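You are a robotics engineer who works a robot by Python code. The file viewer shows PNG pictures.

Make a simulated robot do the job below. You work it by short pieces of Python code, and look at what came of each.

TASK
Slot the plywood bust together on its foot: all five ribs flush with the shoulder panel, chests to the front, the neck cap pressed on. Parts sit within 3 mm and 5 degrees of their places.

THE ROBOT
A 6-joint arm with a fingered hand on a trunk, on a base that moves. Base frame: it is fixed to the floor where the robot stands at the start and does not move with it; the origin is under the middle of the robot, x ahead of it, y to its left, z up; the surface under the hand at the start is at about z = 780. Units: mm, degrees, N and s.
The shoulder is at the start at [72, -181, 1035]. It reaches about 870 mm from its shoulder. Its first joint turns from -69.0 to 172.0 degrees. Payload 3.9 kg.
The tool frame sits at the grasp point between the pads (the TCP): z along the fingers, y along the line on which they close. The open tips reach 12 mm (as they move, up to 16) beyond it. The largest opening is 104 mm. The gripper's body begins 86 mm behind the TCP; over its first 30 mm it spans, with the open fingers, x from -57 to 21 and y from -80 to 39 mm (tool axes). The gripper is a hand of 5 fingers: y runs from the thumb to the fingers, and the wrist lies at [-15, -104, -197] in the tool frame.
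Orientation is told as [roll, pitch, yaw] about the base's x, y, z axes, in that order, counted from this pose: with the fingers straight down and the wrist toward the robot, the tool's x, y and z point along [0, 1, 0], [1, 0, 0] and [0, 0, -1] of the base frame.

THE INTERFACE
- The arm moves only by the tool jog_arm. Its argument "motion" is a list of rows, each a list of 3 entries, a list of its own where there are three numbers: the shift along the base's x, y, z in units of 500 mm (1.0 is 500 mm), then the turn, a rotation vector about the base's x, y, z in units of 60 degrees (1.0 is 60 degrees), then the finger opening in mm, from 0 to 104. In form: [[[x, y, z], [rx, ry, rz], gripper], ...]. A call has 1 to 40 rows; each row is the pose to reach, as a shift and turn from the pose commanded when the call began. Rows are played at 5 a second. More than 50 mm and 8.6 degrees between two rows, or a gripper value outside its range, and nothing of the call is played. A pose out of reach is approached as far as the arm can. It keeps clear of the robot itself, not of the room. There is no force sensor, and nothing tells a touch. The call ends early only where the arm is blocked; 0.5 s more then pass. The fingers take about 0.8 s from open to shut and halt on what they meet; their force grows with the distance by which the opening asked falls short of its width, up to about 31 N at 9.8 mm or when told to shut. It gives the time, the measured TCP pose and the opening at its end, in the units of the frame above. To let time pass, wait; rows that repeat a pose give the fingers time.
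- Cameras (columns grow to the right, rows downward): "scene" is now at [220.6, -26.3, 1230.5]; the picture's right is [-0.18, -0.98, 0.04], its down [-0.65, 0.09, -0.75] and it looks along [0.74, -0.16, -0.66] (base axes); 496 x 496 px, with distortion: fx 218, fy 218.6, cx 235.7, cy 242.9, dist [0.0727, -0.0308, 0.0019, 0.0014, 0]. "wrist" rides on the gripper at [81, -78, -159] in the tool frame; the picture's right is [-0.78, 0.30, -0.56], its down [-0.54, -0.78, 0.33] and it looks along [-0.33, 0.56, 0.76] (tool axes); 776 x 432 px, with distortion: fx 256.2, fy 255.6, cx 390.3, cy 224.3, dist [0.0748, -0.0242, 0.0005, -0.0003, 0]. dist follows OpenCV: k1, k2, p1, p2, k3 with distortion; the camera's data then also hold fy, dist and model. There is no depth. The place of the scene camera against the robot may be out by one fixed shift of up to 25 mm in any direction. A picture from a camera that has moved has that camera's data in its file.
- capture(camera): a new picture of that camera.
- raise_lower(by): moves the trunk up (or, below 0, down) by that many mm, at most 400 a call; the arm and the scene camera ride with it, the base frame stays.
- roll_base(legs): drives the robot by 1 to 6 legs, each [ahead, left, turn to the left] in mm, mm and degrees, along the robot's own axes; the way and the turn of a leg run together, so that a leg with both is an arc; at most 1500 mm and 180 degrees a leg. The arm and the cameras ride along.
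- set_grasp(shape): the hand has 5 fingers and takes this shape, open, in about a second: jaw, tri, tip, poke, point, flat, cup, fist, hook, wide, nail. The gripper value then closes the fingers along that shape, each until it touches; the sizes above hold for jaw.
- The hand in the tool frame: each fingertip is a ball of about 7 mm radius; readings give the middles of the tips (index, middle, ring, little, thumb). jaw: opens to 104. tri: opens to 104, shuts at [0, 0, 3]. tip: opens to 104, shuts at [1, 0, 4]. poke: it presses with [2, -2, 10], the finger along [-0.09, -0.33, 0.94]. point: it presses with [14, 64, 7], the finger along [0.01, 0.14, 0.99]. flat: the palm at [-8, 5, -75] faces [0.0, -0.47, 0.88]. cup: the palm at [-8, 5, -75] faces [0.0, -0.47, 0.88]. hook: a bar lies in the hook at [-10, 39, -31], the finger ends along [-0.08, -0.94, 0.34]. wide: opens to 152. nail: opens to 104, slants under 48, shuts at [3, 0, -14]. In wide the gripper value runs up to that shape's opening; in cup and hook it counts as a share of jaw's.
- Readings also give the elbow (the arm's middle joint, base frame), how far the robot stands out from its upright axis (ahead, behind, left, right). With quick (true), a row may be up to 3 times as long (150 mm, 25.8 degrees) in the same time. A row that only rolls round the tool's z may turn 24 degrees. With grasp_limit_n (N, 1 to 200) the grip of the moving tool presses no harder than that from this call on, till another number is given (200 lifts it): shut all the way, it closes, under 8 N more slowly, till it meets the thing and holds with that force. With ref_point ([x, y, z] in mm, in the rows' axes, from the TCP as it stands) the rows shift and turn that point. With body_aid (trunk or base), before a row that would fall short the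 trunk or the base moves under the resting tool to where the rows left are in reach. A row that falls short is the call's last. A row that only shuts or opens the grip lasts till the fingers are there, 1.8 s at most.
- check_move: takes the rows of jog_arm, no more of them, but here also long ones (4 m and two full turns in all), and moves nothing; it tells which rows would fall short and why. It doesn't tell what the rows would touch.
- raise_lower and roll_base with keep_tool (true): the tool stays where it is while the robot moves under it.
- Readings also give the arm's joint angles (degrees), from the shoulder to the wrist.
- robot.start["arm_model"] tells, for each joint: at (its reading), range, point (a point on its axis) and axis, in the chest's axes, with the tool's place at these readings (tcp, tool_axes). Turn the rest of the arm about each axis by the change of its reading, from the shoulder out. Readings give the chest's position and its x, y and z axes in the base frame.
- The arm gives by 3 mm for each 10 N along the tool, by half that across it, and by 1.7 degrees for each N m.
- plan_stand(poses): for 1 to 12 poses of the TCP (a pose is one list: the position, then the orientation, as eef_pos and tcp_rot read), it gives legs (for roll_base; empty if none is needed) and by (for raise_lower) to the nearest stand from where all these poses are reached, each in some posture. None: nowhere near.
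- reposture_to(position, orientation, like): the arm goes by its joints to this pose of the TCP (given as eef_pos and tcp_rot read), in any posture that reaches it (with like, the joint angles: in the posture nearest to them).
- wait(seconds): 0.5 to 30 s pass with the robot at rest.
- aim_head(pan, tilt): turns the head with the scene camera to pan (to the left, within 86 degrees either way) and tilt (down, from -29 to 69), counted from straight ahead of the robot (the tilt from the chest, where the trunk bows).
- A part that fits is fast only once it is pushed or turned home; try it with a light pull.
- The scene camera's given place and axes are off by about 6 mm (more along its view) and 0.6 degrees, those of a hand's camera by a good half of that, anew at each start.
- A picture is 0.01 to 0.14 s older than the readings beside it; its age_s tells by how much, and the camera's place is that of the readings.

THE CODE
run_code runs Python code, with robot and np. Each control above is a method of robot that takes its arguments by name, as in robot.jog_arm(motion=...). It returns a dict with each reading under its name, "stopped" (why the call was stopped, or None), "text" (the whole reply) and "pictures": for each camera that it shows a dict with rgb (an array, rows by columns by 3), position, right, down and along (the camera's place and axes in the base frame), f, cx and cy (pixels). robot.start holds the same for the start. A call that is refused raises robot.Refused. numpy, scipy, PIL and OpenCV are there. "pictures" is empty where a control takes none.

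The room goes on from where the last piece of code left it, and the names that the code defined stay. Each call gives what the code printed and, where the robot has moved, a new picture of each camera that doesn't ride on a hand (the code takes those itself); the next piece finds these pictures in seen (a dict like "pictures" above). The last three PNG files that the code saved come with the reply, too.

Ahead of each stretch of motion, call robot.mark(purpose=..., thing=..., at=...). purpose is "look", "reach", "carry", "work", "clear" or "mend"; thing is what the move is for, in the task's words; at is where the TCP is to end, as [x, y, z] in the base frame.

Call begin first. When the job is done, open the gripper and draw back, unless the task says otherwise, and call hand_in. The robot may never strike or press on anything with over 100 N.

Request:
begin()

```text
The code runs in /workdir/runs/start0.
time: 0.0
eef_pos: [332.9, -385.9, 1127.2]
tcp_rot: [0.1, 0.0, -0.1]
finger_gap: 103.5
shape: jaw
fingertips: [[5.9, 58.3, 2.9], [-11.8, 58.9, 4.2], [-27.6, 59.3, 0.7], [-42.9, 56.6, -19.5], [0.3, -58.5, 1.7]]
joint angles: [65.6, 112.2, 0.0, 126.2, 116.4, -89.6, 33.0]
elbow: [-9.4, -484.8, 1133.6]
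trunk travel left (down, up): [-154.0, 303.0]
robot x, y, heading: [0.5, 2.1, 0.1]
stands out: [408.0, 284.0, 284.0, 571.0]
chest position: [33.8, -4.1, 1044.1]
chest axes: [[0.9714, 0.0009, -0.2376], [0.0, 1.0, 0.0037], [0.2376, -0.0036, 0.9714]]
head pan, tilt: [-10.5, 27.5]
at 0 s; pictures: scene
```

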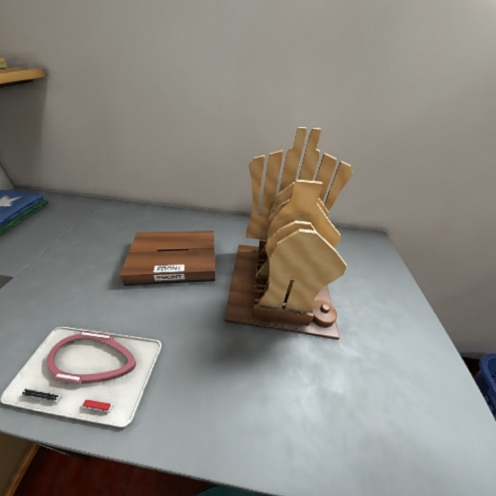

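```python
import numpy as np, cv2
from PIL import Image
print({k:v for k,v in robot.start.items() if k not in ('pictures',)})
s=robot.capture(camera='scene'); w=robot.capture(camera='wrist')
for n,r in (('scene',s),('wrist',w)):
    p=r['pictures'][n]
    print({k:v for k,v in p.items() if k!='rgb'})
S0=s['pictures']['scene']; W0=w['pictures']['wrist']
def save(p,name,box=None,k=2):
    a=p['rgb'] if isinstance(p,dict) else p
    im=Image.fromarray(np.asarray(a,dtype=np.uint8))
    if box: im=im.crop(box)
    im=im.resize((int(im.width*k),int(im.height*k)),Image.LANCZOS); im.save(name)
save(S0,'s0.png',(200,110,380,350),5)
save(W0,'w0.png',None,2)
save(S0,'s1.png',(100,200,240,310),7)
```

```text
{'stopped': None, 'text': 'time: 0.0\neef_pos: [332.9, -385.9, 1127.2]\ntcp_rot: [0.1, 0.0, -0.1]\nfinger_gap: 103.5\nshape: jaw\nfingertips: [[5.9, 58.3, 2.9], [-11.8, 58.9, 4.2], [-27.6, 59.3, 0.7], [-42.9, 56.6, -19.5], [0.3, -58.5, 1.7]]\njoint angles: [65.6, 112.2, 0.0, 126.2, 116.4, -89.6, 33.0]\nelbow: [-9.4, -484.8, 1133.6]\ntrunk travel left (down, up): [-154.0, 303.0]\nrobot x, y, heading: [0.5, 2.1, 0.1]\nstands out: [408.0, 284.0, 284.0, 571.0]\nchest position: [33.8, -4.1, 1044.1]\nchest axes: [[0.9714, 0.0009, -0.2376], [0.0, 1.0, 0.0037], [0.2376, -0.0036, 0.9714]]\nhead pan, tilt: [-10.5, 27.5]', 'time': 0.0, 'eef_pos': [332.9, -385.9, 1127.2], 'tcp_rot': [0.1, 0.0, -0.1], 'finger_gap': 103.5, 'shape': 'jaw', 'fingertips': [[5.9, 58.3, 2.9], [-11.8, 58.9, 4.2], [-27.6, 59.3, 0.7], [-42.9, 56.6, -19.5], [0.3, -58.5, 1.7]], 'joint angles': [65.6, 112.2, 0.0, 126.2, 116.4, -89.6, 33.0], 'elbow': [-9.4, -484.8, 1133.6], 'trunk travel left (down, up)': [-154.0, 303.0], 'robot x, y, heading': [0.5, 2.1, 0.1], 'stands out': [408.0, 284.0, 284.0, 571.0], 'chest position':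 [33.8, -4.1, 1044.1], 'chest axes': [[0.9714, 0.0009, -0.2376], [0.0, 1.0, 0.0037], [0.2376, -0.0036, 0.9714]], 'head pan, tilt': [-10.5, 27.5], 'arm_model': {'at': [65.6, 112.21, 0.0, 126.15, 116.43, -89.61, 33.0], 'range': [[-66.0, 170.0], [-23.0, 147.0], [0.0, 0.0], [2.0, 144.0], [-164.0, 164.0], [-115.0, 115.0], [-172.0, 172.0]], 'point': [[38.8, -107.7, 1.3], [38.7, -177.4, 1.5], [4.4, -269.3, 17.3], [-63.2, -483.4, 81.4], [-12.3, -452.6, 163.6], [119.5, -391.3, 322.2], [162.1, -391.5, 287.4]], 'axis': [[-0.0009, -1.0, 0.0036], [-0.4124, -0.0029, -0.911], [0.0, 0.0, 0.0], [-0.8431, 0.3802, 0.3804], [0.5366, 0.548, 0.6417], [0.3435, -0.8364, 0.4271], [0.7744, -0.0051, -0.6327]], 'slides': [False, False, False, False, False, False, False], 'tcp': [267.9, -377.5, 155.3], 'tool_axes': [[0.0013, 1.0, -0.0064], [0.9714, 0.0002, 0.2376], [0.2376, -0.0065, -0.9713]]}}
{'position': array([ 220.6,  -26.3, 1230.5]), 'right': array([-0.177 , -0.9834,  0.0396]), 'down': array([-0.652 ,  0.087 , -0.7532]), 'along': array([ 0.7372, -0.1591, -0.6566]), 'f': 218.0, 'cx': 235.7, 'cy': 242.9, 'fy': 218.6, 'dist': array([ 0.0727, -0.0308,  0.0019,  0.0014,  0.    ]), 'model': 'radial', 'age_s': 0.036}
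{'position': array([ 255.5, -303.5, 1285.6]), 'right': array([ 0.2954, -0.7768,  0.5561]), 'down': array([-0.7779, -0.5336, -0.3321]), 'along': array([ 0.5547, -0.3345, -0.7619]), 'f': 256.2, 'cx': 390.3, 'cy': 224.3, 'fy': 255.6, 'dist': array([ 0.0748, -0.0242,  0.0005, -0.0003,  0.    ]), 'model': 'radial', 'age_s': 0.051}
at 0 s; pictures: s0.png, w0.png, s1.png
```

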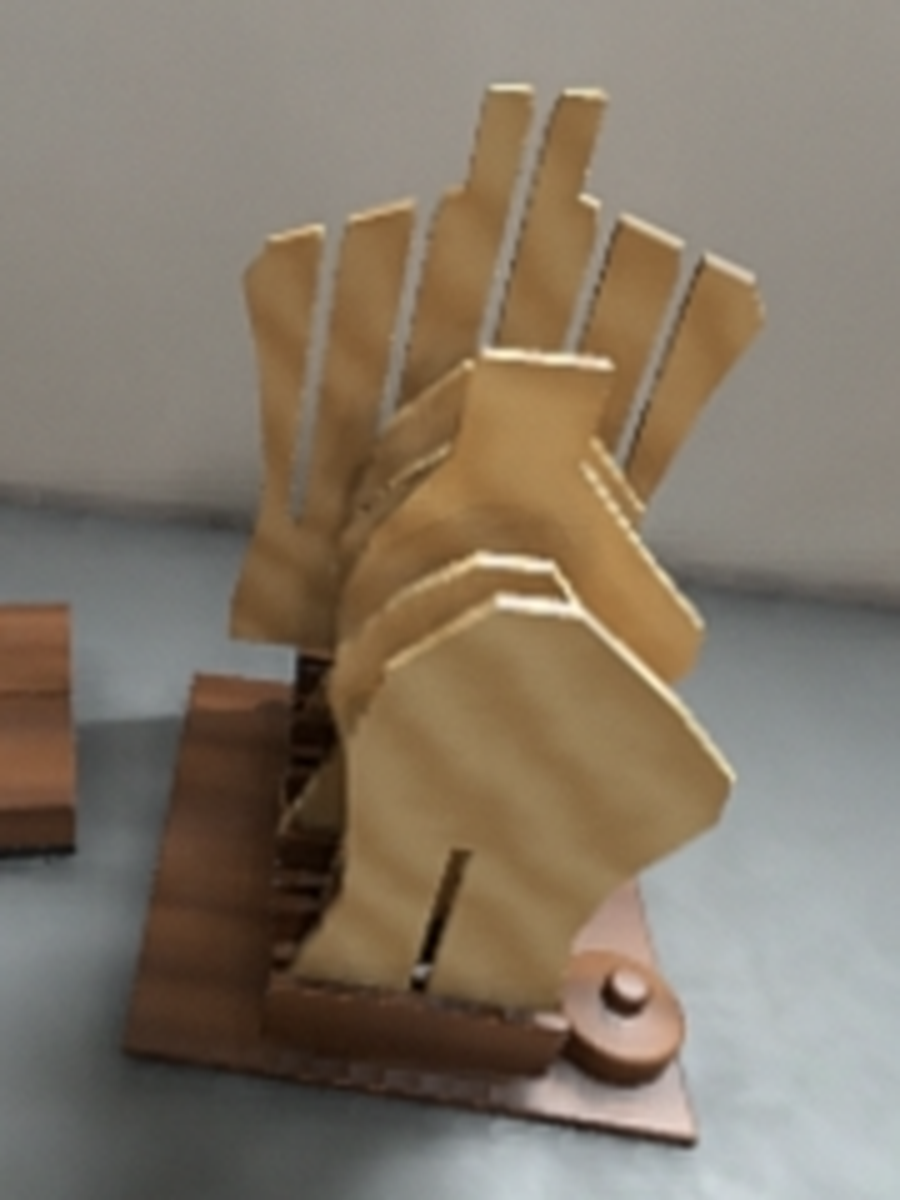

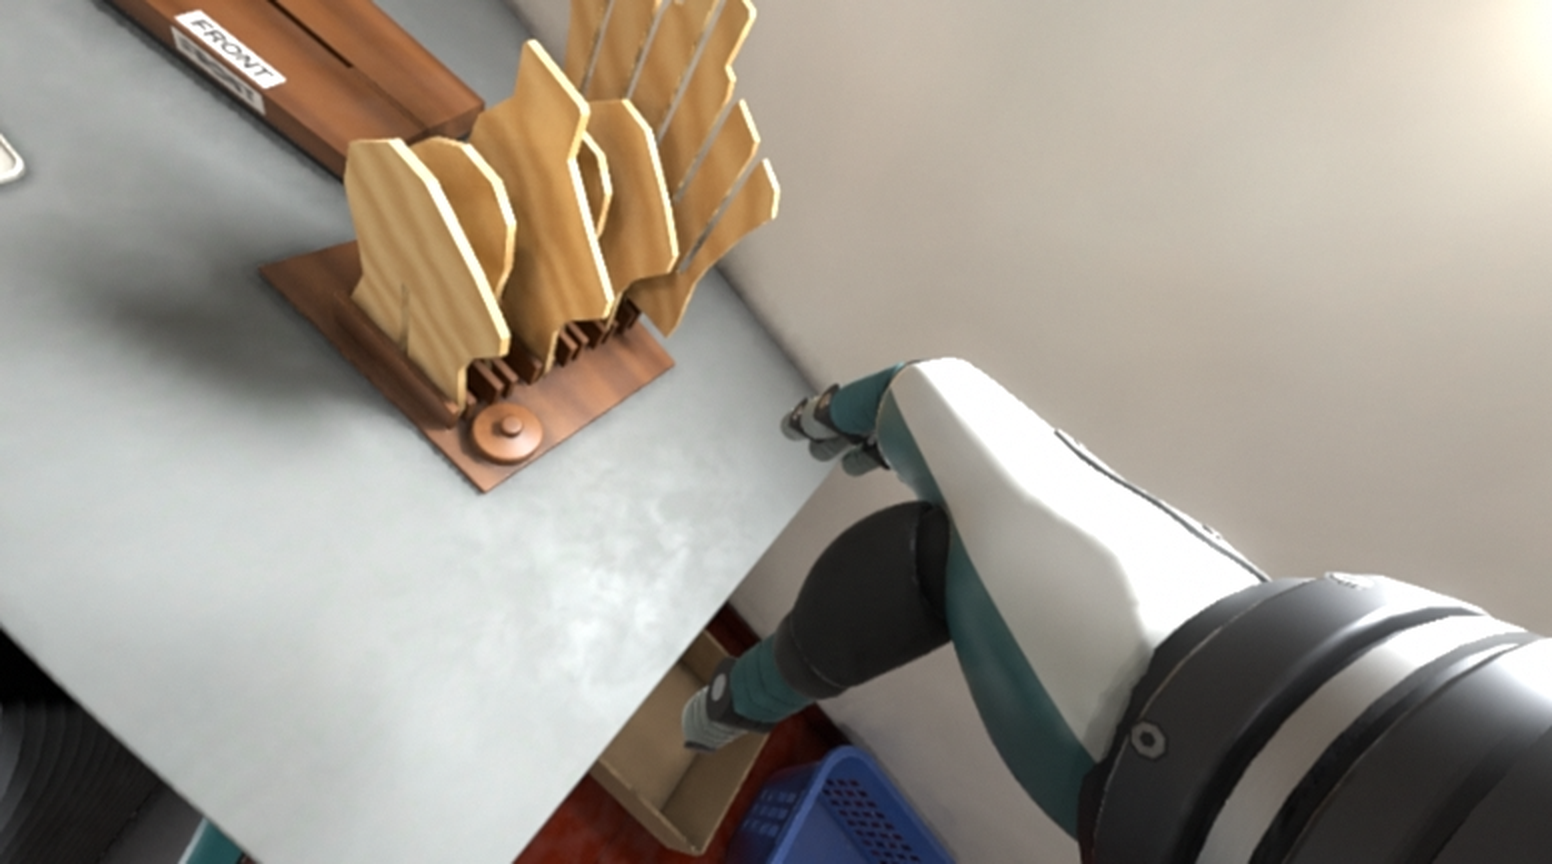

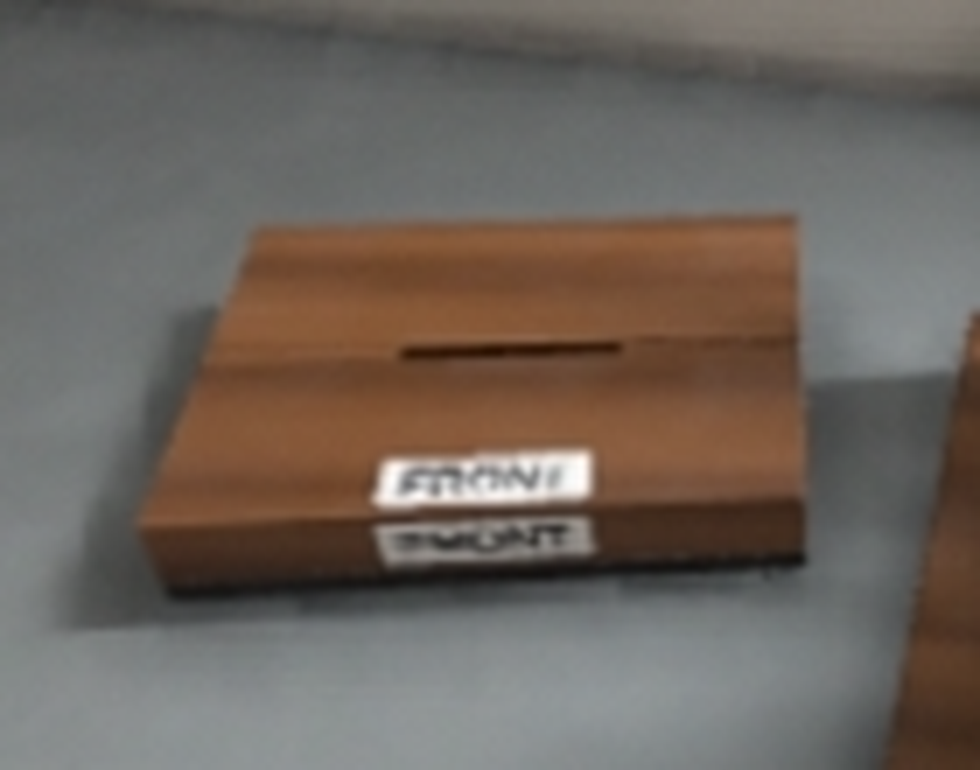

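```python
from PIL import ImageDraw
from scipy.spatial.transform import Rotation as Rot
from scipy.optimize import least_squares
def Kd(p):
    return np.array([[p['f'],0,p['cx']],[0,p.get('fy',p['f']),p['cy']],[0,0,1.]]), np.array(p['dist'],float)
def Rc(p):
    M=np.array([p['right'],p['down'],p['along']],float)
    U,_,Vt=np.linalg.svd(M); return U@Vt
def proj(p,X):
    X=np.atleast_2d(np.array(X,float)); K,d=Kd(p)
    Y=(X-np.array(p['position']))@Rc(p).T
    x=Y[:,0]/Y[:,2]; y=Y[:,1]/Y[:,2]; r2=x*x+y*y
    rad=1+d[0]*r2+d[1]*r2**2+d[4]*r2**3
    xd=x*rad+2*d[2]*x*y+d[3]*(r2+2*x*x); yd=y*rad+d[2]*(r2+2*y*y)+2*d[3]*x*y
    return np.c_[K[0,0]*xd+K[0,2],K[1,1]*yd+K[1,2]]
def ray(p,uv):
    K,d=Kd(p)
    n=cv2.undistortPointsIter(np.array(uv,float).reshape(-1,1,2),K,d,None,None,(3,100,1e-10)).reshape(-1,2)
    v=np.c_[n,np.ones(len(n))]@Rc(p)
    v/=np.linalg.norm(v,axis=1)[:,None]
    return v if np.ndim(uv)>1 else v[0]
def onz(p,uv,z):
    v=ray(p,uv); o=np.array(p['position']); 
    return o+v*((z-o[2])/v[...,2])[...,None]
def onplane(p,uv,p0,n):
    v=ray(p,uv); o=np.array(p['position']); n=np.array(n,float)
    return o+v*(((np.array(p0)-o)@n)/(v@n))[...,None]
def tri(*obs):
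    A=np.zeros((3,3)); b=np.zeros(3)
    for p,uv in obs:
        v=ray(p,uv); M=np.eye(3)-np.outer(v,v); A+=M; b+=M@np.array(p['position'])
    X=np.linalg.solve(A,b)
    return X.round(1),[ (proj(p,X)[0]-np.array(uv)).round(1) for p,uv in obs]
def zoom(p,name,box,k,pts=None,lines=None,step=10,gain=1.0):
    a=np.clip(np.asarray(p['rgb'],float)*gain,0,255).astype(np.uint8)
    im=Image.fromarray(a).crop(box); im=im.resize((int(im.width*k),int(im.height*k)),Image.BICUBIC)
    d=ImageDraw.Draw(im)
    f=lambda u,v:((u-box[0]+.5)*k,(v-box[1]+.5)*k)
    for u in range((box[0]//step+1)*step,box[2],step):
        x,_=f(u,0); d.line([x,0,x,6],fill=(255,0,0)); d.text((x-8,8),str(u),fill=(255,0,0))
    for v in range((box[1]//step+1)*step,box[3],step):
        _,y=f(0,v); d.line([0,y,6,y],fill=(255,0,0)); d.text((8,y-5),str(v),fill=(255,0,0))
    if pts is not None:
        for u,v in proj(p,pts):
            x,y=f(u,v); d.ellipse([x-2,y-2,x+2,y+2],outline=(0,255,255))
    if lines is not None:
        for L in lines:
            L=np.array(L,float); 
            P=np.vstack([np.linspace(L[i],L[i+1],8) for i in range(len(L)-1)])
            d.line([f(u,v) for u,v in proj(p,P)],fill=(0,255,255),width=1)
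    im.save(name)
zoom(W0,'a.png',(120,0,400,255),4.5)
zoom(S0,'b.png',(215,120,365,345),6)
```

```text
at 0 s; pictures: a.png, b.png
```

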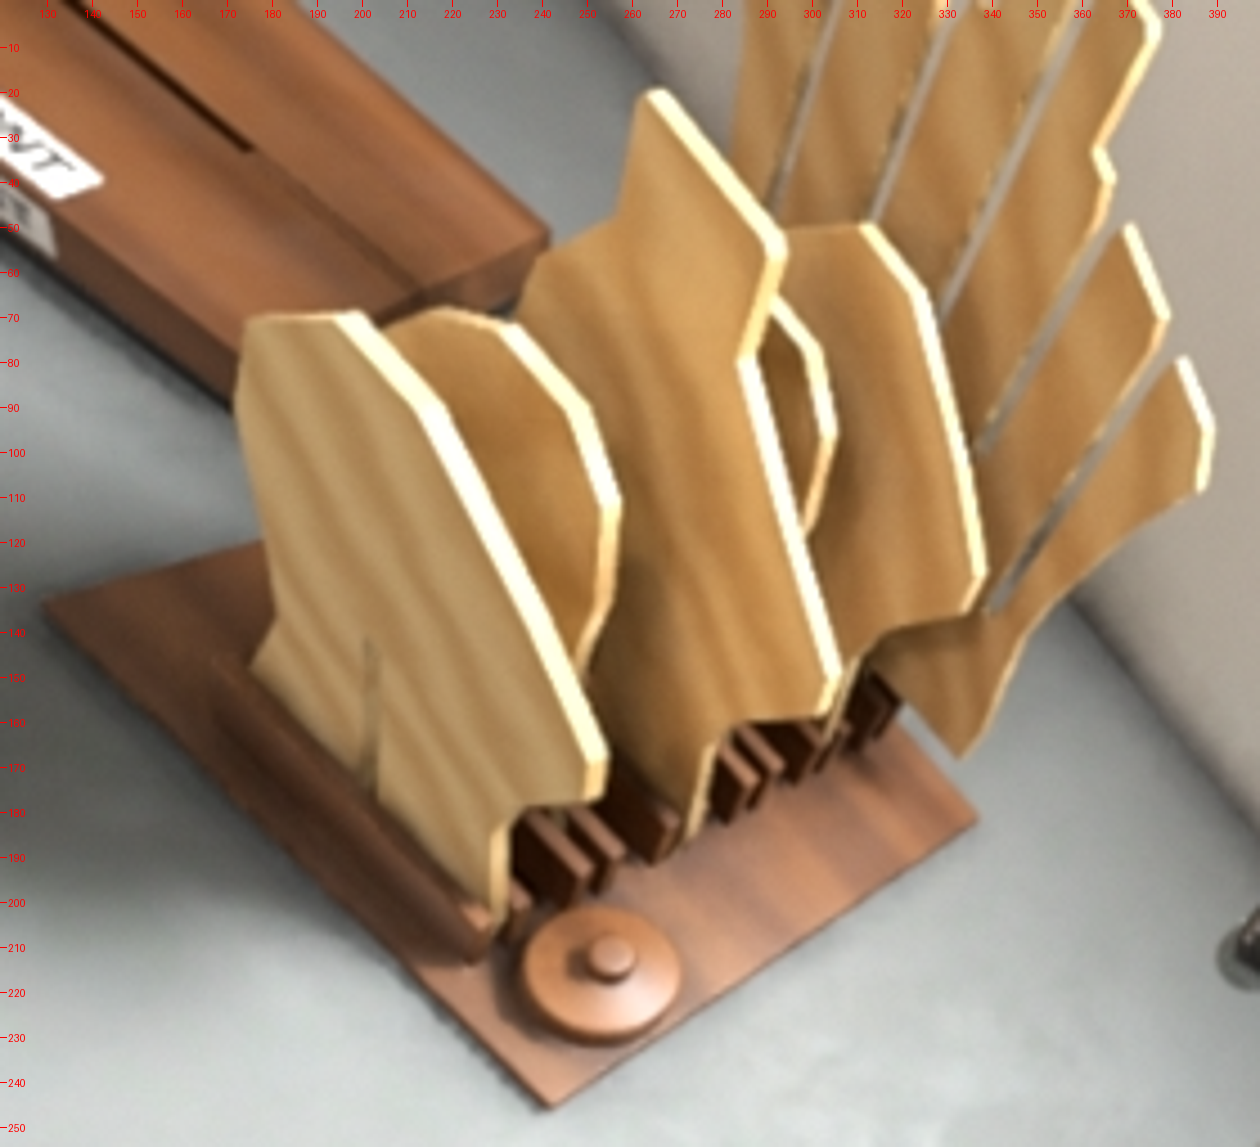

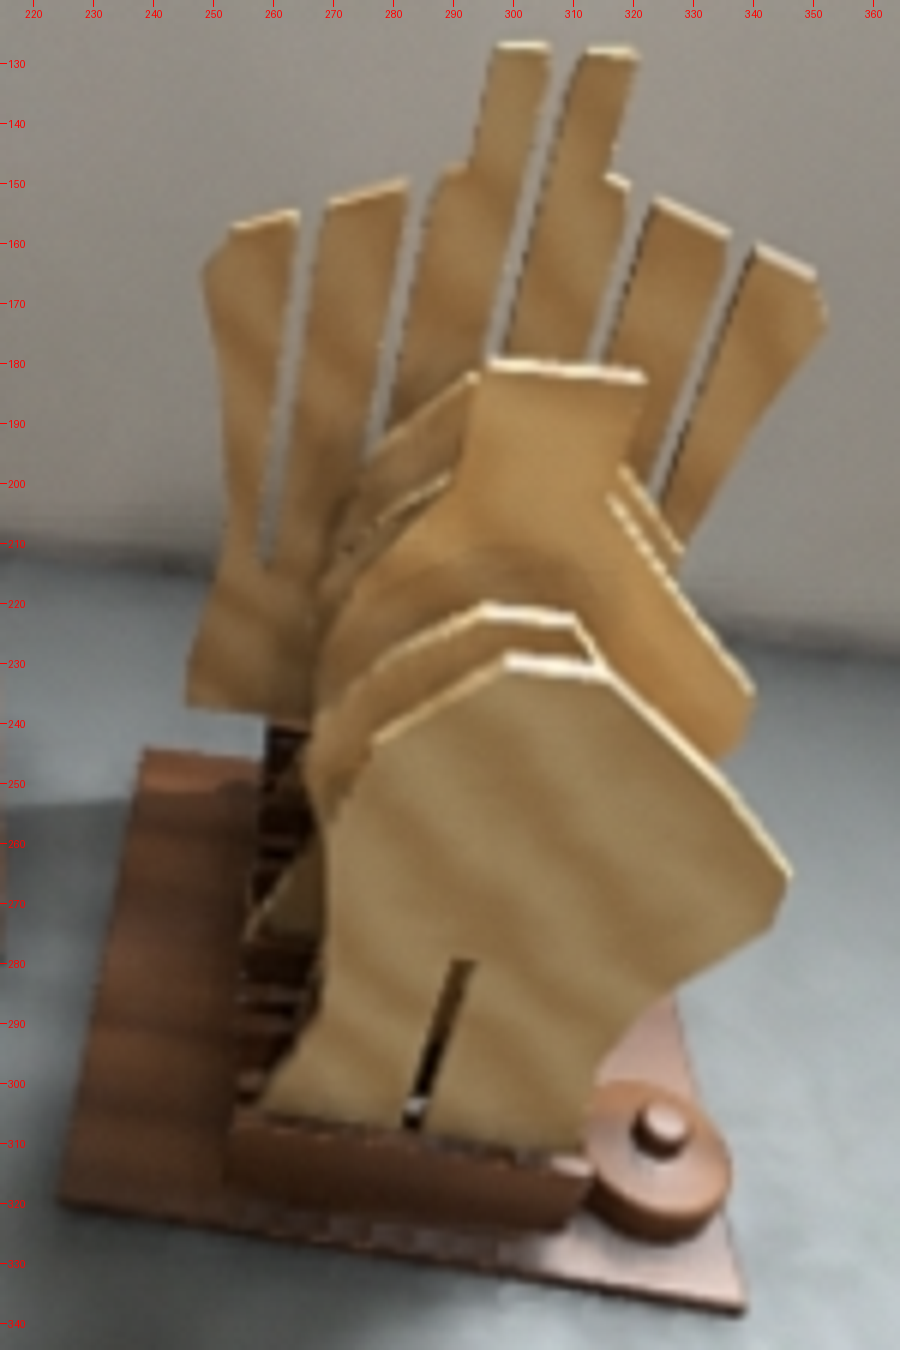

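```python
C={'plateNR':((338.5,337.3),(242,245)),'plateNL':((224.3,318.5),(129,133)),'knob':((325,307),(256,211.8)),
'cTL':((296,180),(265,20)),'cTR':((322,182.3),(292.5,54)),'r1TL':((298.5,229.5),(197,69.5)),'r1TR':((315.5,231.5),(215.5,90)),
'r1chest':((346,265),(252,167)),'p6TL':((340.5,161),(382,79)),'p5TL':((323.5,152.8),(370.5,49.5)),'p5TR':((336,158.3),(378,70)),'slotR':((188.5,249.5),(175.5,33)),'footFR':((213.5,230.5),(241,51.5)),
'r2TL':((295,221.2),(232.5,72.5)),'r2TR':((310,222.7),(248,90)),'cchest':((340,234.5),(305,150)),'neckR':((315.5,148.8),(364,33))}
for k,(a,b) in C.items(): print(k,*tri((S0,a),(W0,b)))
```

```text
plateNR [ 391.4 -277.1  813.4] [array([-1. , -1.9]), array([-1.1,  2.1])]
plateNL [467.6 -62.2 804.7] [array([-0.5, -1.7]), array([-1. ,  2.1])]
knob [ 440.2 -265.3  844. ] [array([-0.8, -1.7]), array([-0.9,  1.9])]
cTL [ 528.1 -185.6 1078.9] [array([0. , 0.1]), array([ 0. , -0.1])]
cTR [ 514.2 -222.6 1079.8] [array([-0. , -0.1]), array([-0. ,  0.2])]
r1TL [ 454.5 -168.8 1039.5] [array([-0.3, -1. ]), array([-0.4,  1.7])]
r1TR [ 446.  -190.7 1040.5] [array([-0.4, -1.2]), array([-0.6,  1.9])]
r1chest [ 424.9 -245.8  987. ] [array([-0.9, -2. ]), array([-1.1,  2.6])]
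p6TL [ 605.  -307.8 1074.2] [array([0.1, 0.4]), array([ 0.2, -0.6])]
p5TL [ 618.8 -276.  1085.5] [array([0.1, 0.7]), array([ 0.4, -1.1])]
p5TR [ 606.3 -297.3 1079.1] [array([0.1, 0.5]), array([ 0.3, -0.8])]
slotR [663.3   6.7 830.3] [array([-0.2, -0.7]), array([-0.2,  1.2])]
footFR [728.5 -67.5 833.4] [array([0.1, 0.3]), array([ 0.1, -0.4])]
r2TL [ 490.2 -180.7 1027.4] [array([-0.2, -0.6]), array([-0.3,  1. ])]
r2TR [ 481.7 -202.1 1028.8] [array([-0.3, -0.8]), array([-0.4,  1.2])]
cchest [ 494.5 -277.7  986. ] [array([-0.2, -0.5]), array([-0.3,  0.7])]
neckR [ 623.3 -259.6 1092.2] [array([0.1, 0.6]), array([ 0.3, -0.9])]
at 0 s; pictures: none, as the robot has not moved
```

```python
AM=robot.start['arm_model']
R0=np.array([[0,1,0],[1,0,0],[0,0,-1.]]).T  # columns tool axes
def Rtool(rpy): return Rot.from_euler('xyz',rpy,degrees=True).as_matrix()@R0
def rpy_of(R): return Rot.from_matrix(R@R0.T).as_euler('xyz',degrees=True)
q0=np.array(AM['at']); JP=np.array(AM['point']); JA=np.array(AM['axis']); RNG=np.array(AM['range'])
Tc=np.array(AM['tcp']); TA=np.array(AM['tool_axes']).T
U,_,Vt=np.linalg.svd(TA); TA=U@Vt
act=[0,1,3,4,5,6]
def fk(q,pts=False):
    R=np.eye(3); t=np.zeros(3); out=[]
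    for i in range(7):
        out.append(R@JP[i]+t)
        if i==2: continue
        Ri=Rot.from_rotvec(JA[i]/np.linalg.norm(JA[i])*np.radians(q[i]-q0[i])).as_matrix()
        t=t+R@(JP[i]-Ri@JP[i]); R=R@Ri
    return (R@Tc+t,R@TA,out) if pts else (R@Tc+t,R@TA)
def ik(p,R,chest,qi):
    cp,cR=chest; pl=cR.T@(np.array(p)-cp); Rl=cR.T@R
    def f(x):
        q=np.zeros(7); q[act]=x; a,b=fk(q)
        return np.r_[a-pl,200*Rot.from_matrix(b@Rl.T).as_rotvec()]
    x0=np.clip(np.array(qi)[act],RNG[act,0]+.01,RNG[act,1]-.01)
    r=least_squares(f,x0,bounds=(RNG[act,0],RNG[act,1]),max_nfev=60)
    q=np.zeros(7); q[act]=r.x
    return q.round(0),round(float(np.linalg.norm(r.fun)),1)
CH0=(np.array(robot.start['chest position']),np.array(robot.start['chest axes']).T)
a,b=fk(q0); print(CH0[0]+CH0[1]@a, rpy_of(CH0[1]@b))
for z in (786,):
    for k in ('plateNR','plateNL'):
        print(k,onz(S0,C[k][0],z).round(1),onz(W0,C[k][1],z).round(1))
    print('FL',onz(S0,(238.3,244.2),z).round(1),'FR',onz(W0,(337,181),z).round(1))
for uv in [(136,232.3),(213.5,230.5),(214.5,270.5),(119.5,274.5),(157,250.3),(188.5,249.3)]:
    print(uv,onz(S0,uv,808).round(1))
for uv in [(241,51.5),(175.5,33)]: print(onz(W0,uv,808).round(1))
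zoom(S0,'b.png',(110,220,230,295),10)
```

```text
[ 330.93734 -381.91797 1129.90863] [-0.16086494 -0.00068123  0.0136582 ]
plateNR [ 398.5 -293.5  786. ] [ 403.1 -274.9  786. ]
plateNL [474.3 -64.2 786. ] [479.6 -51.3 786. ]
FL [ 712.6 -140.9  786. ] FR [ 635.6 -354.5  786. ]
(136, 232.3) [782.5 159.9 808. ]
(213.5, 230.5) [762.3 -70.  808. ]
(214.5, 270.5) [596.7 -55.8 808. ]
(119.5, 274.5) [618.2 172.4 808. ]
(157, 250.3) [693.5  92.8 808. ]
(188.5, 249.3) [685.8   8.  808. ]
[753.9 -54.8 808. ]
[686.   23.4 808. ]
at 0 s; pictures: b.png
```

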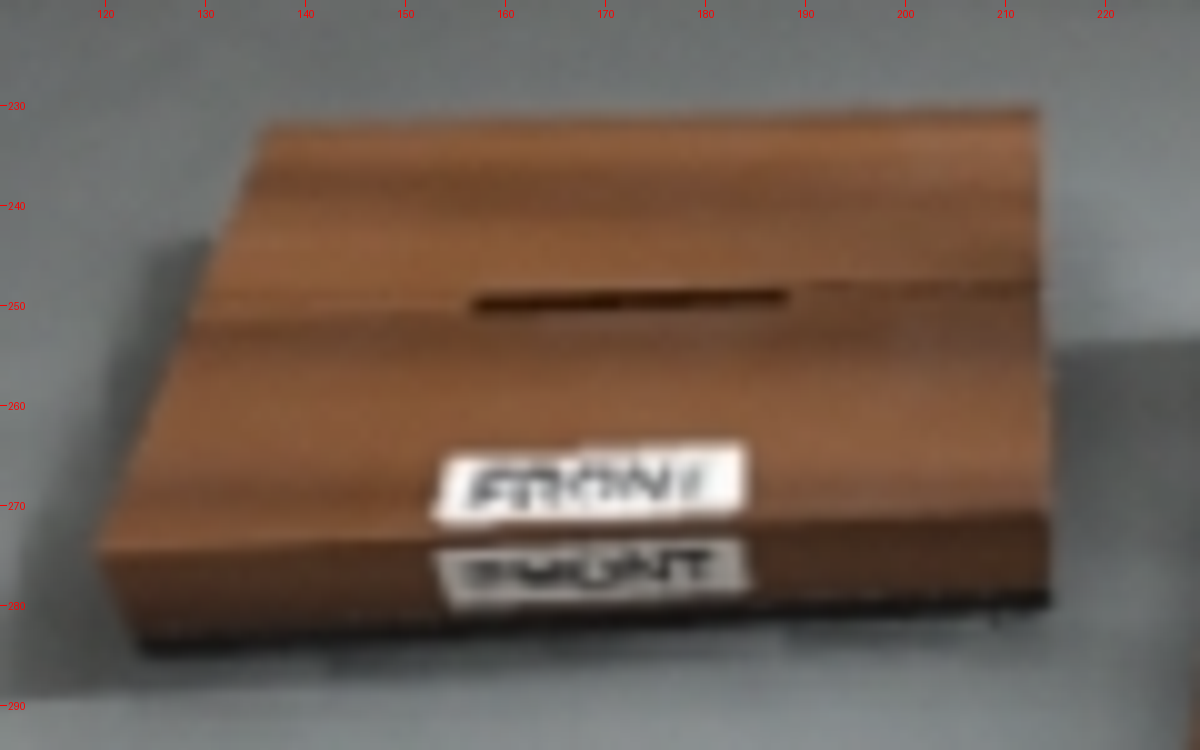

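```python
def adj(p,dt,dr):
    q=dict(p); q['position']=np.array(p['position'])+dt
    M=Rot.from_rotvec(np.radians(dr)).as_matrix()
    for k in ('right','down','along'): q[k]=M@np.array(p[k])
    return q
keys=list(C)
def tri0(obs):
    A=np.zeros((3,3)); b=np.zeros(3)
    for p,uv in obs:
        v=ray(p,uv); M=np.eye(3)-np.outer(v,v); A+=M; b+=M@np.array(p['position'])
    return np.linalg.solve(A,b)
def res(x):
    S=adj(S0,x[:3],x[3:6]); W=adj(W0,x[6:9],x[9:12]); r=[]; P={}
    for k in keys:
        X=tri0([(S,C[k][0]),(W,C[k][1])]); P[k]=X
        r+=list((proj(S,X)[0]-C[k][0])/.5)+list((proj(W,X)[0]-C[k][1])/.5)
    r+=[(P['plateNR'][2]-787)/3,(P['plateNL'][2]-P['plateNR'][2])/1,(P['slotR'][2]-P['footFR'][2])/1.5]
    r+=list(x[:3]/15)+list(x[3:6]/.5)+list(x[6:9]/2.5)+list(x[9:]/.3)
    res.P=P
    return np.array(r)
r=least_squares(res,np.zeros(12)); print(r.x.round(2),np.sqrt(np.mean(r.fun**2)))
res(r.x)
for k,v in res.P.items(): print(k,v.round(1))
Sa=adj(S0,r.x[:3],r.x[3:6]); Wa=adj(W0,r.x[6:9],r.x[9:12]); xs0=r.x.copy()
P=res.P
u=P['plateNL']-P['plateNR']; u[2]=0; u/=np.linalg.norm(u); n=np.array([u[1],-u[0],0]); print(u,n,np.degrees(np.arctan2(n[1],n[0])))
o=(P['plateNL']+P['plateNR'])/2
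for k,v in P.items(): print(k,round((v-o)@n,1),round((v-o)@u,1),round(v[2],1))
pp=(P['p5TL']+P['p5TR']+P['p6TL']+P['neckR'])/4
for uv in [(297.3,126.7),(306,127),(312,127.5),(320.5,128),(293,146.5),(288.5,148),(282.5,149.7),(269,153.3),(264.3,154.8),(253,157.3),(248.3,164),(245.3,237),(258.3,214.5),(350,165),(352.3,172)]:
    v=onplane(Sa,uv,pp,n); print(uv,round((v-o)@u,1),round(v[2],1))
```

```text
[11.9  10.83 -8.05  0.21  0.2  -0.25 -0.33 -0.3   0.04 -0.03 -0.06  0.12] 0.34175015814359816
plateNR [ 403.2 -275.2  787.3]
plateNL [478.8 -52.  787.2]
knob [ 454.1 -262.6  819.7]
cTL [ 544.2 -178.3 1066.6]
cTR [ 531.3 -217.  1066.4]
r1TL [ 467.1 -160.6 1026.4]
r1TR [ 459.  -183.3 1026.6]
r1chest [ 438.3 -241.6  969.2]
p6TL [ 629.4 -308.  1058.9]
p5TL [ 642.4 -274.1 1071.5]
p5TR [ 630.3 -296.8 1064.2]
slotR [676.5  17.1 817. ]
footFR [746.2 -58.1 817.1]
r2TL [ 504.5 -173.2 1013.4]
r2TR [ 496.4 -195.5 1014.2]
cchest [ 511.9 -275.6  967.1]
neckR [ 646.4 -256.7 1078.8]
[0.3207419  0.94716664 0.        ] [ 0.94716664 -0.3207419   0.        ] -18.707797604466915
plateNR -0.0 -117.8 787.3
plateNL 0.0 117.8 787.2
knob 44.2 -89.6 819.7
cTL 102.5 19.2 1066.6
cTR 102.7 -21.6 1066.4
r1TL 23.7 11.2 1026.4
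r1TR 23.4 -12.9 1026.6
r1chest 22.4 -74.7 969.2
p6TL 224.7 -76.3 1058.9
p5TL 226.2 -40.0 1071.5
p5TR 222.0 -65.5 1064.2
slotR 165.1 246.8 817.0
footFR 255.3 197.8 817.1
r2TL 63.3 11.3 1013.4
r2TR 62.8 -12.5 1014.2
cchest 103.1 -83.3 967.1
neckR 224.4 -22.3 1078.8
(297.3, 126.7) 21.0 1114.8
(306, 127) 5.2 1115.2
(312, 127.5) -5.7 1115.0
(320.5, 128) -21.0 1115.0
(293, 146.5) 21.3 1079.8
(288.5, 148) 29.4 1076.4
(282.5, 149.7) 40.5 1072.4
(269, 153.3) 66.4 1063.3
(264.3, 154.8) 75.6 1059.6
(253, 157.3) 98.5 1052.6
(248.3, 164) 107.3 1037.8
(245.3, 237) 100.1 834.0
(258.3, 214.5) 72.1 912.5
(350, 165) -96.7 1052.5
(352.3, 172) -106.2 1038.9
at 0 s; pictures: none, as the robot has not moved
```

```python
def rect(p,o,ex,ey,xr,yr,k=3,gain=1.0,grid=20,interp=cv2.INTER_CUBIC):
    xs=np.arange(xr[0],xr[1],1/k); ys=np.arange(yr[1],yr[0],-1/k)
    X,Y=np.meshgrid(xs,ys); Pw=np.array(o)+X[...,None]*np.array(ex)+Y[...,None]*np.array(ey)
    uv=proj(p,Pw.reshape(-1,3)).reshape(X.shape+(2,)).astype(np.float32)
    a=cv2.remap(np.asarray(p['rgb'],np.uint8),uv[...,0],uv[...,1],interp)
    im=Image.fromarray(np.clip(a*float(gain),0,255).astype(np.uint8)); d=ImageDraw.Draw(im)
    if grid:
        for x in range(int(np.ceil(xr[0]/grid))*grid,int(xr[1]),grid):
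            px=(x-xr[0])*k; d.text((px+2,2),str(x),fill=(255,0,0))
            for y in range(int(np.ceil(yr[0]/grid))*grid,int(yr[1]),grid):
                py=(yr[1]-y)*k; d.line([px-2,py,px+2,py],fill=(0,255,255)); d.line([px,py-2,px,py+2],fill=(0,255,255))
        for y in range(int(np.ceil(yr[0]/grid))*grid,int(yr[1]),grid):
            d.text((2,(yr[1]-y)*k-5),str(y),fill=(255,0,0))
    return im
def hcat(ims,name):
    W=sum(i.width for i in ims); H=max(i.height for i in ims); im=Image.new('RGB',(W,H)); x=0
    for i in ims: im.paste(i,(x,0)); x+=i.width
    im.save(name)
Z=np.array([0,0,1.]); ro=np.array([o[0],o[1],0]); ru=u.copy(); rn=n.copy()
for nm,d in (('a',20),('b',60),('c',140)):
    hcat([rect(p,ro+rn*d,-ru,Z,(-110,110),(780,1080),3) for p in (Sa,Wa)],nm+'.png')
```

```text
at 0 s; pictures: a.png, b.png, c.png
```

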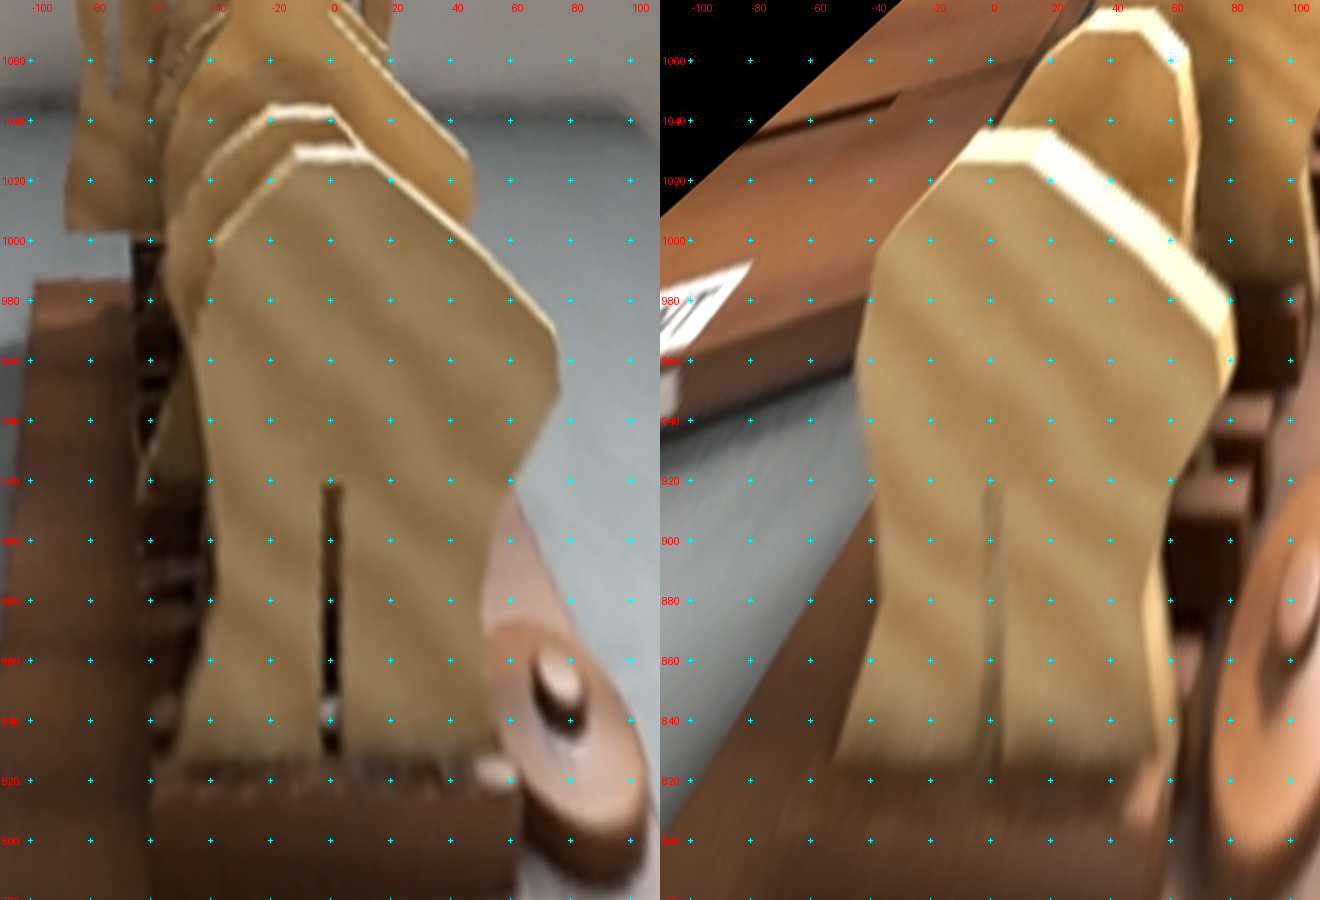

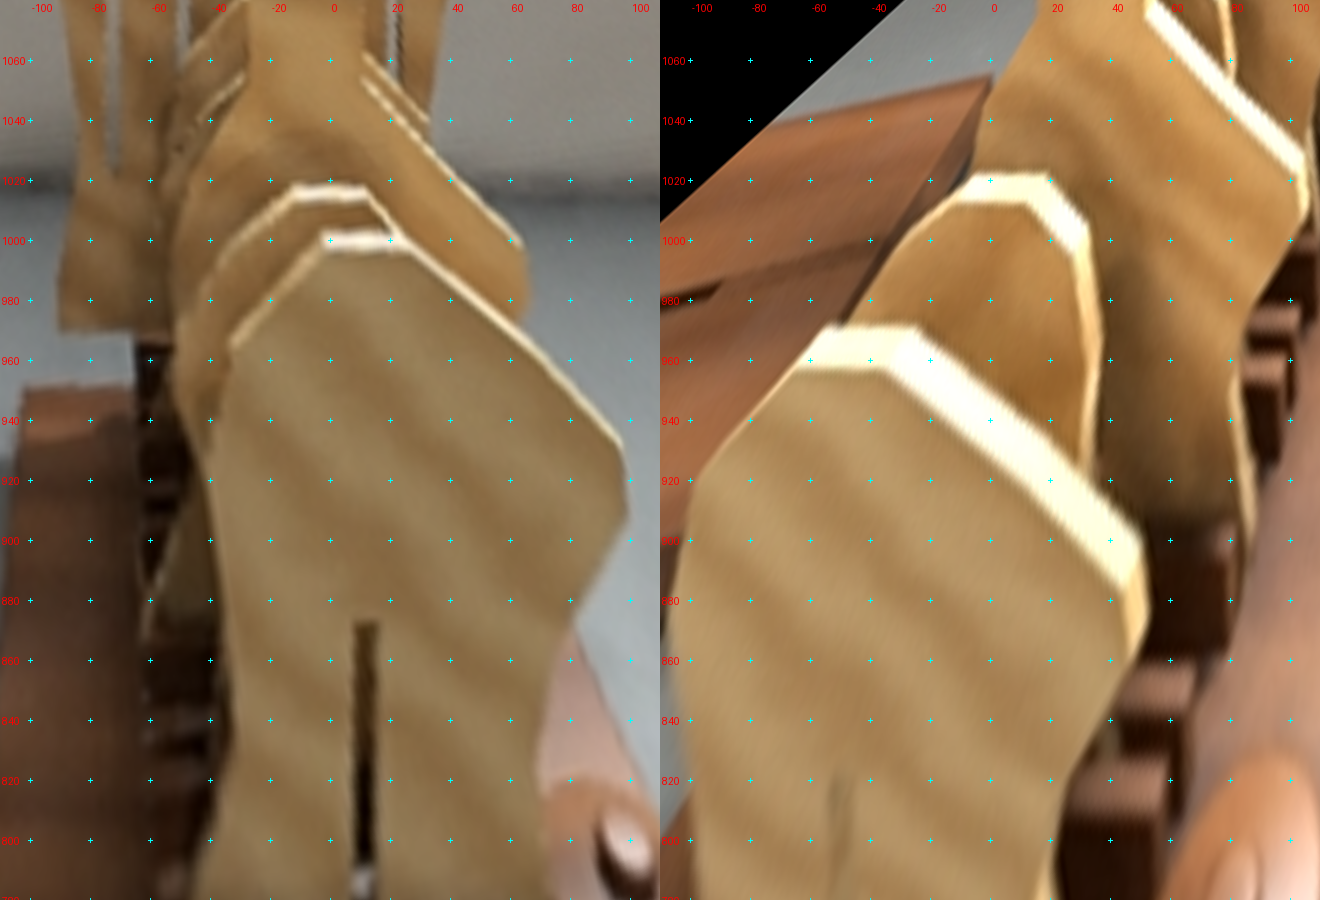

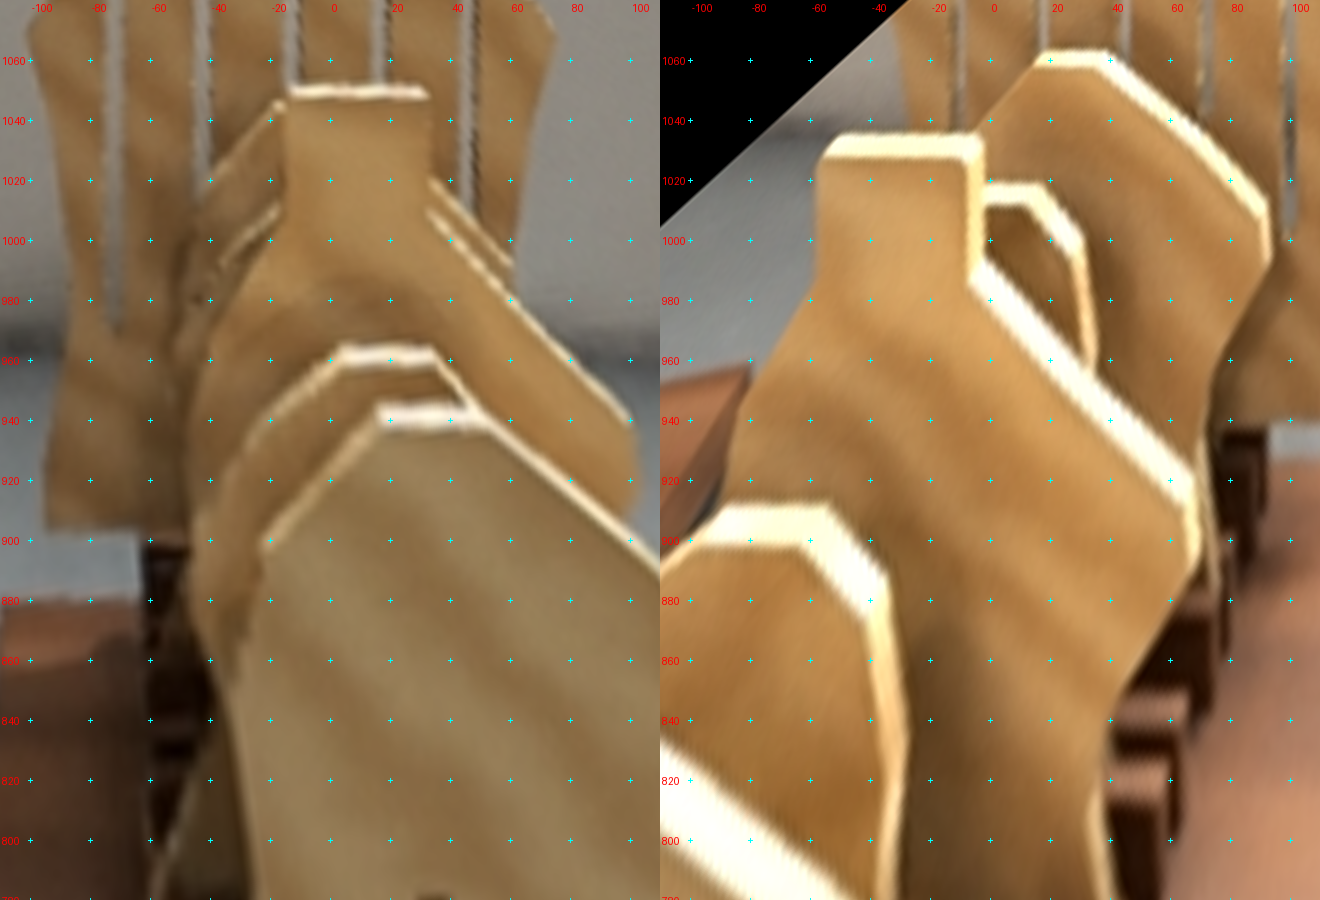

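```python
print('table edge',onz(Sa,[(0,432),(130,464),(270,495),(388,234),(496,420)],780).round(0))
print('wall',onz(Sa,[(60,195),(220,211),(360,229)],780).round(0))
Fc=[onz(Sa,uv,817) for uv in [(136,232.3),(213.5,230.5),(214.5,270.5),(119.3,274.3),(156.7,250.2),(188.5,249.1)]]
print(np.round(Fc,1))
fo=(Fc[4]+Fc[5])/2; fo[2]=0; fu=(Fc[3]-Fc[2])+(Fc[0]-Fc[1]); fu/=np.linalg.norm(fu); fn=np.array([fu[1],-fu[0],0]); print(fo,fu,np.degrees(np.arctan2(fn[1],fn[0])))
def Rg(yaw,tilt=0,lean=0):
    # yaw of the closing line; tilt about tool y (+: hand moves to tool -x side); lean about tool x
    return Rot.from_euler('z',yaw,degrees=True).as_matrix()@R0@Rot.from_euler('y',tilt,degrees=True).as_matrix()@Rot.from_euler('x',lean,degrees=True).as_matrix()
print(Rg(-95,45).round(2))
rng=np.random.default_rng(0)
def ikall(p,R,ch,n=8):
    sol=[]
    for i in range(n):
        qi=q0 if i==0 else RNG[:,0]+rng.random(7)*(RNG[:,1]-RNG[:,0])
        q,e=ik(p,R,ch,qi)
        if e<2 and not any(np.abs(q-s).max()<5 for s in sol): sol.append(q)
    return [list(s[act].astype(int)) for s in sol]
for nm,p,R in [('panel',ro+rn*223+Z*1085,Rg(-18.7)),('panelUp',ro+rn*223+Z*1170,Rg(-18.7)),('panelF',fo+Z*1070,Rg(-5.3))]+[('r1 t%d'%t,ro+rn*23-ru*30+Z*990,Rg(-18.7,t)) for t in (-45,0,45,70)]+[('mid t%d'%t,fo-fn*30+Z*1270,Rg(-95.3,t)) for t in (0,45,70,90)]+[('out t%d'%t,fo-fn*30+Z*1260,Rg(84.7,t)) for t in (0,-45,-70)]:
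    print(nm,p.round(0),np.round(rpy_of(R)),str(ikall(p,R,CH0)).replace('np.int64',''),robot.plan_stand(poses=[list(map(float,p))+list(map(float,rpy_of(R)))])['text'].replace('\n',' | '))
```

```text
table edge [[ 359.  302.  780.]
 [ 291.  107.  780.]
 [ 229.  -77.  780.]
 [ 699. -623.  780.]
 [ 237. -465.  780.]]
wall [[1084.  478.  780.]
 [ 907.  -98.  780.]
 [ 736. -549.  780.]]
[[769.5 161.9 817. ]
 [748.2 -58.  817. ]
 [590.7 -43.7 817. ]
 [613.6 175.3 817. ]
 [684.6  98.8 817. ]
 [676.9  16.9 817. ]]
[680.74350676  57.84368073   0.        ] [0.1002588  0.99496139 0.        ] -5.75407380383021
[[ 0.7  -0.09  0.7 ]
 [-0.06 -1.   -0.06]
 [ 0.71  0.   -0.71]]
panel [ 652. -235. 1085.] [  0.   0. -19.] [] legs: [] | by: 100.0
panelUp [ 652. -235. 1170.] [  0.   0. -19.] [] legs: [[0.0, 0.0, 15.0]] | by: 200.0
panelF [ 681.   58. 1070.] [ 0.  0. -5.] [[(101), (-19), (55), (164), (108), (-165)]] legs: [[0.0, 0.0, 30.0]] | by: 100.0
r1 t-45 [ 453. -199.  990.] [-45.   0. -19.] [] legs: [[0.0, 75.0, 0.0]] | by: 0.0
r1 t0 [ 453. -199.  990.] [  0.   0. -19.] [] legs: [[0.0, 75.0, 0.0]] | by: 0.0
r1 t45 [ 453. -199.  990.] [ 45.   0. -19.] [] legs: [] | by: -100.0
r1 t70 [ 453. -199.  990.] [ 70.   0. -19.] [] legs: [[-75.0, 0.0, 0.0]] | by: 0.0
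mid t0 [ 651.   61. 1270.] [  0.   0. -95.] [] legs: [[75.0, 300.0, 0.0], [0.0, 0.0, 30.0]] | by: 200.0
mid t45 [ 651.   61. 1270.] [ 45.   0. -95.] [] legs: [[0.0, 150.0, 0.0], [0.0, 0.0, 15.0]] | by: 200.0
mid t70 [ 651.   61. 1270.] [ 70.   0. -95.] [] legs: [[0.0, 225.0, 0.0]] | by: 0.0
mid t90 [ 651.   61. 1270.] [ 90.   0. -95.] [] legs: [[0.0, 0.0, 30.0]] | by: 0.0
out t0 [ 651.   61. 1260.] [ 0.  0. 85.] [] legs: [[75.0, 0.0, 0.0], [0.0, 0.0, 60.0]] | by: 100.0
out t-45 [ 651.   61. 1260.] [-45.   0.  85.] [[(117), (-22), (58), (20), (-104), (-61)]] legs: [[0.0, 0.0, 15.0]] | by: 100.0
out t-70 [ 651.   61. 1260.] [-70.   0.  85.] [[(101), (-14), (79), (-162), (93), (97)]] legs: [] | by: 0.0
at 0 s; pictures: scene
```

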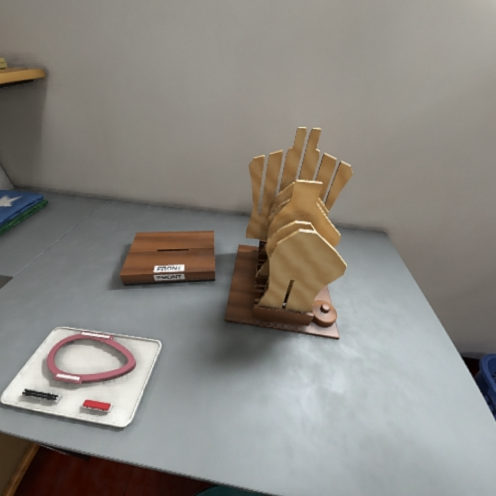

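```python
hcat([rect(p,ro+rn*221,-ru,Z,(-120,120),(780,1130),3) for p in (Sa,Wa)],'a.png')
hcat([rect(p,fo+Z*817,-fu,fn,(-130,130),(-100,100),3) for p in (Sa,Wa)],'b.png')
print(robot.check_move(motion=[[[0.5,0.3,0.1],[0,0,-0.3],60]])['text'])
```

```text
would fall short: row 1 (row 1: joint 2 at its end (1 is at the shoulder); short by 219.0 mm and 13.0 degrees; the last pose is in reach with the trunk moved by 250.0 mm; with body_aid the robot looks for a place from which the rows are in reach)
fingertips at the last pose, as now bent (base frame): [[639.0, -246.0, 1177.0], [635.0, -263.0, 1176.0], [629.0, -279.0, 1180.0], [623.0, -293.0, 1199.0], [526.0, -216.0, 1178.0]]
at 0 s; pictures: scene, a.png, b.png
```

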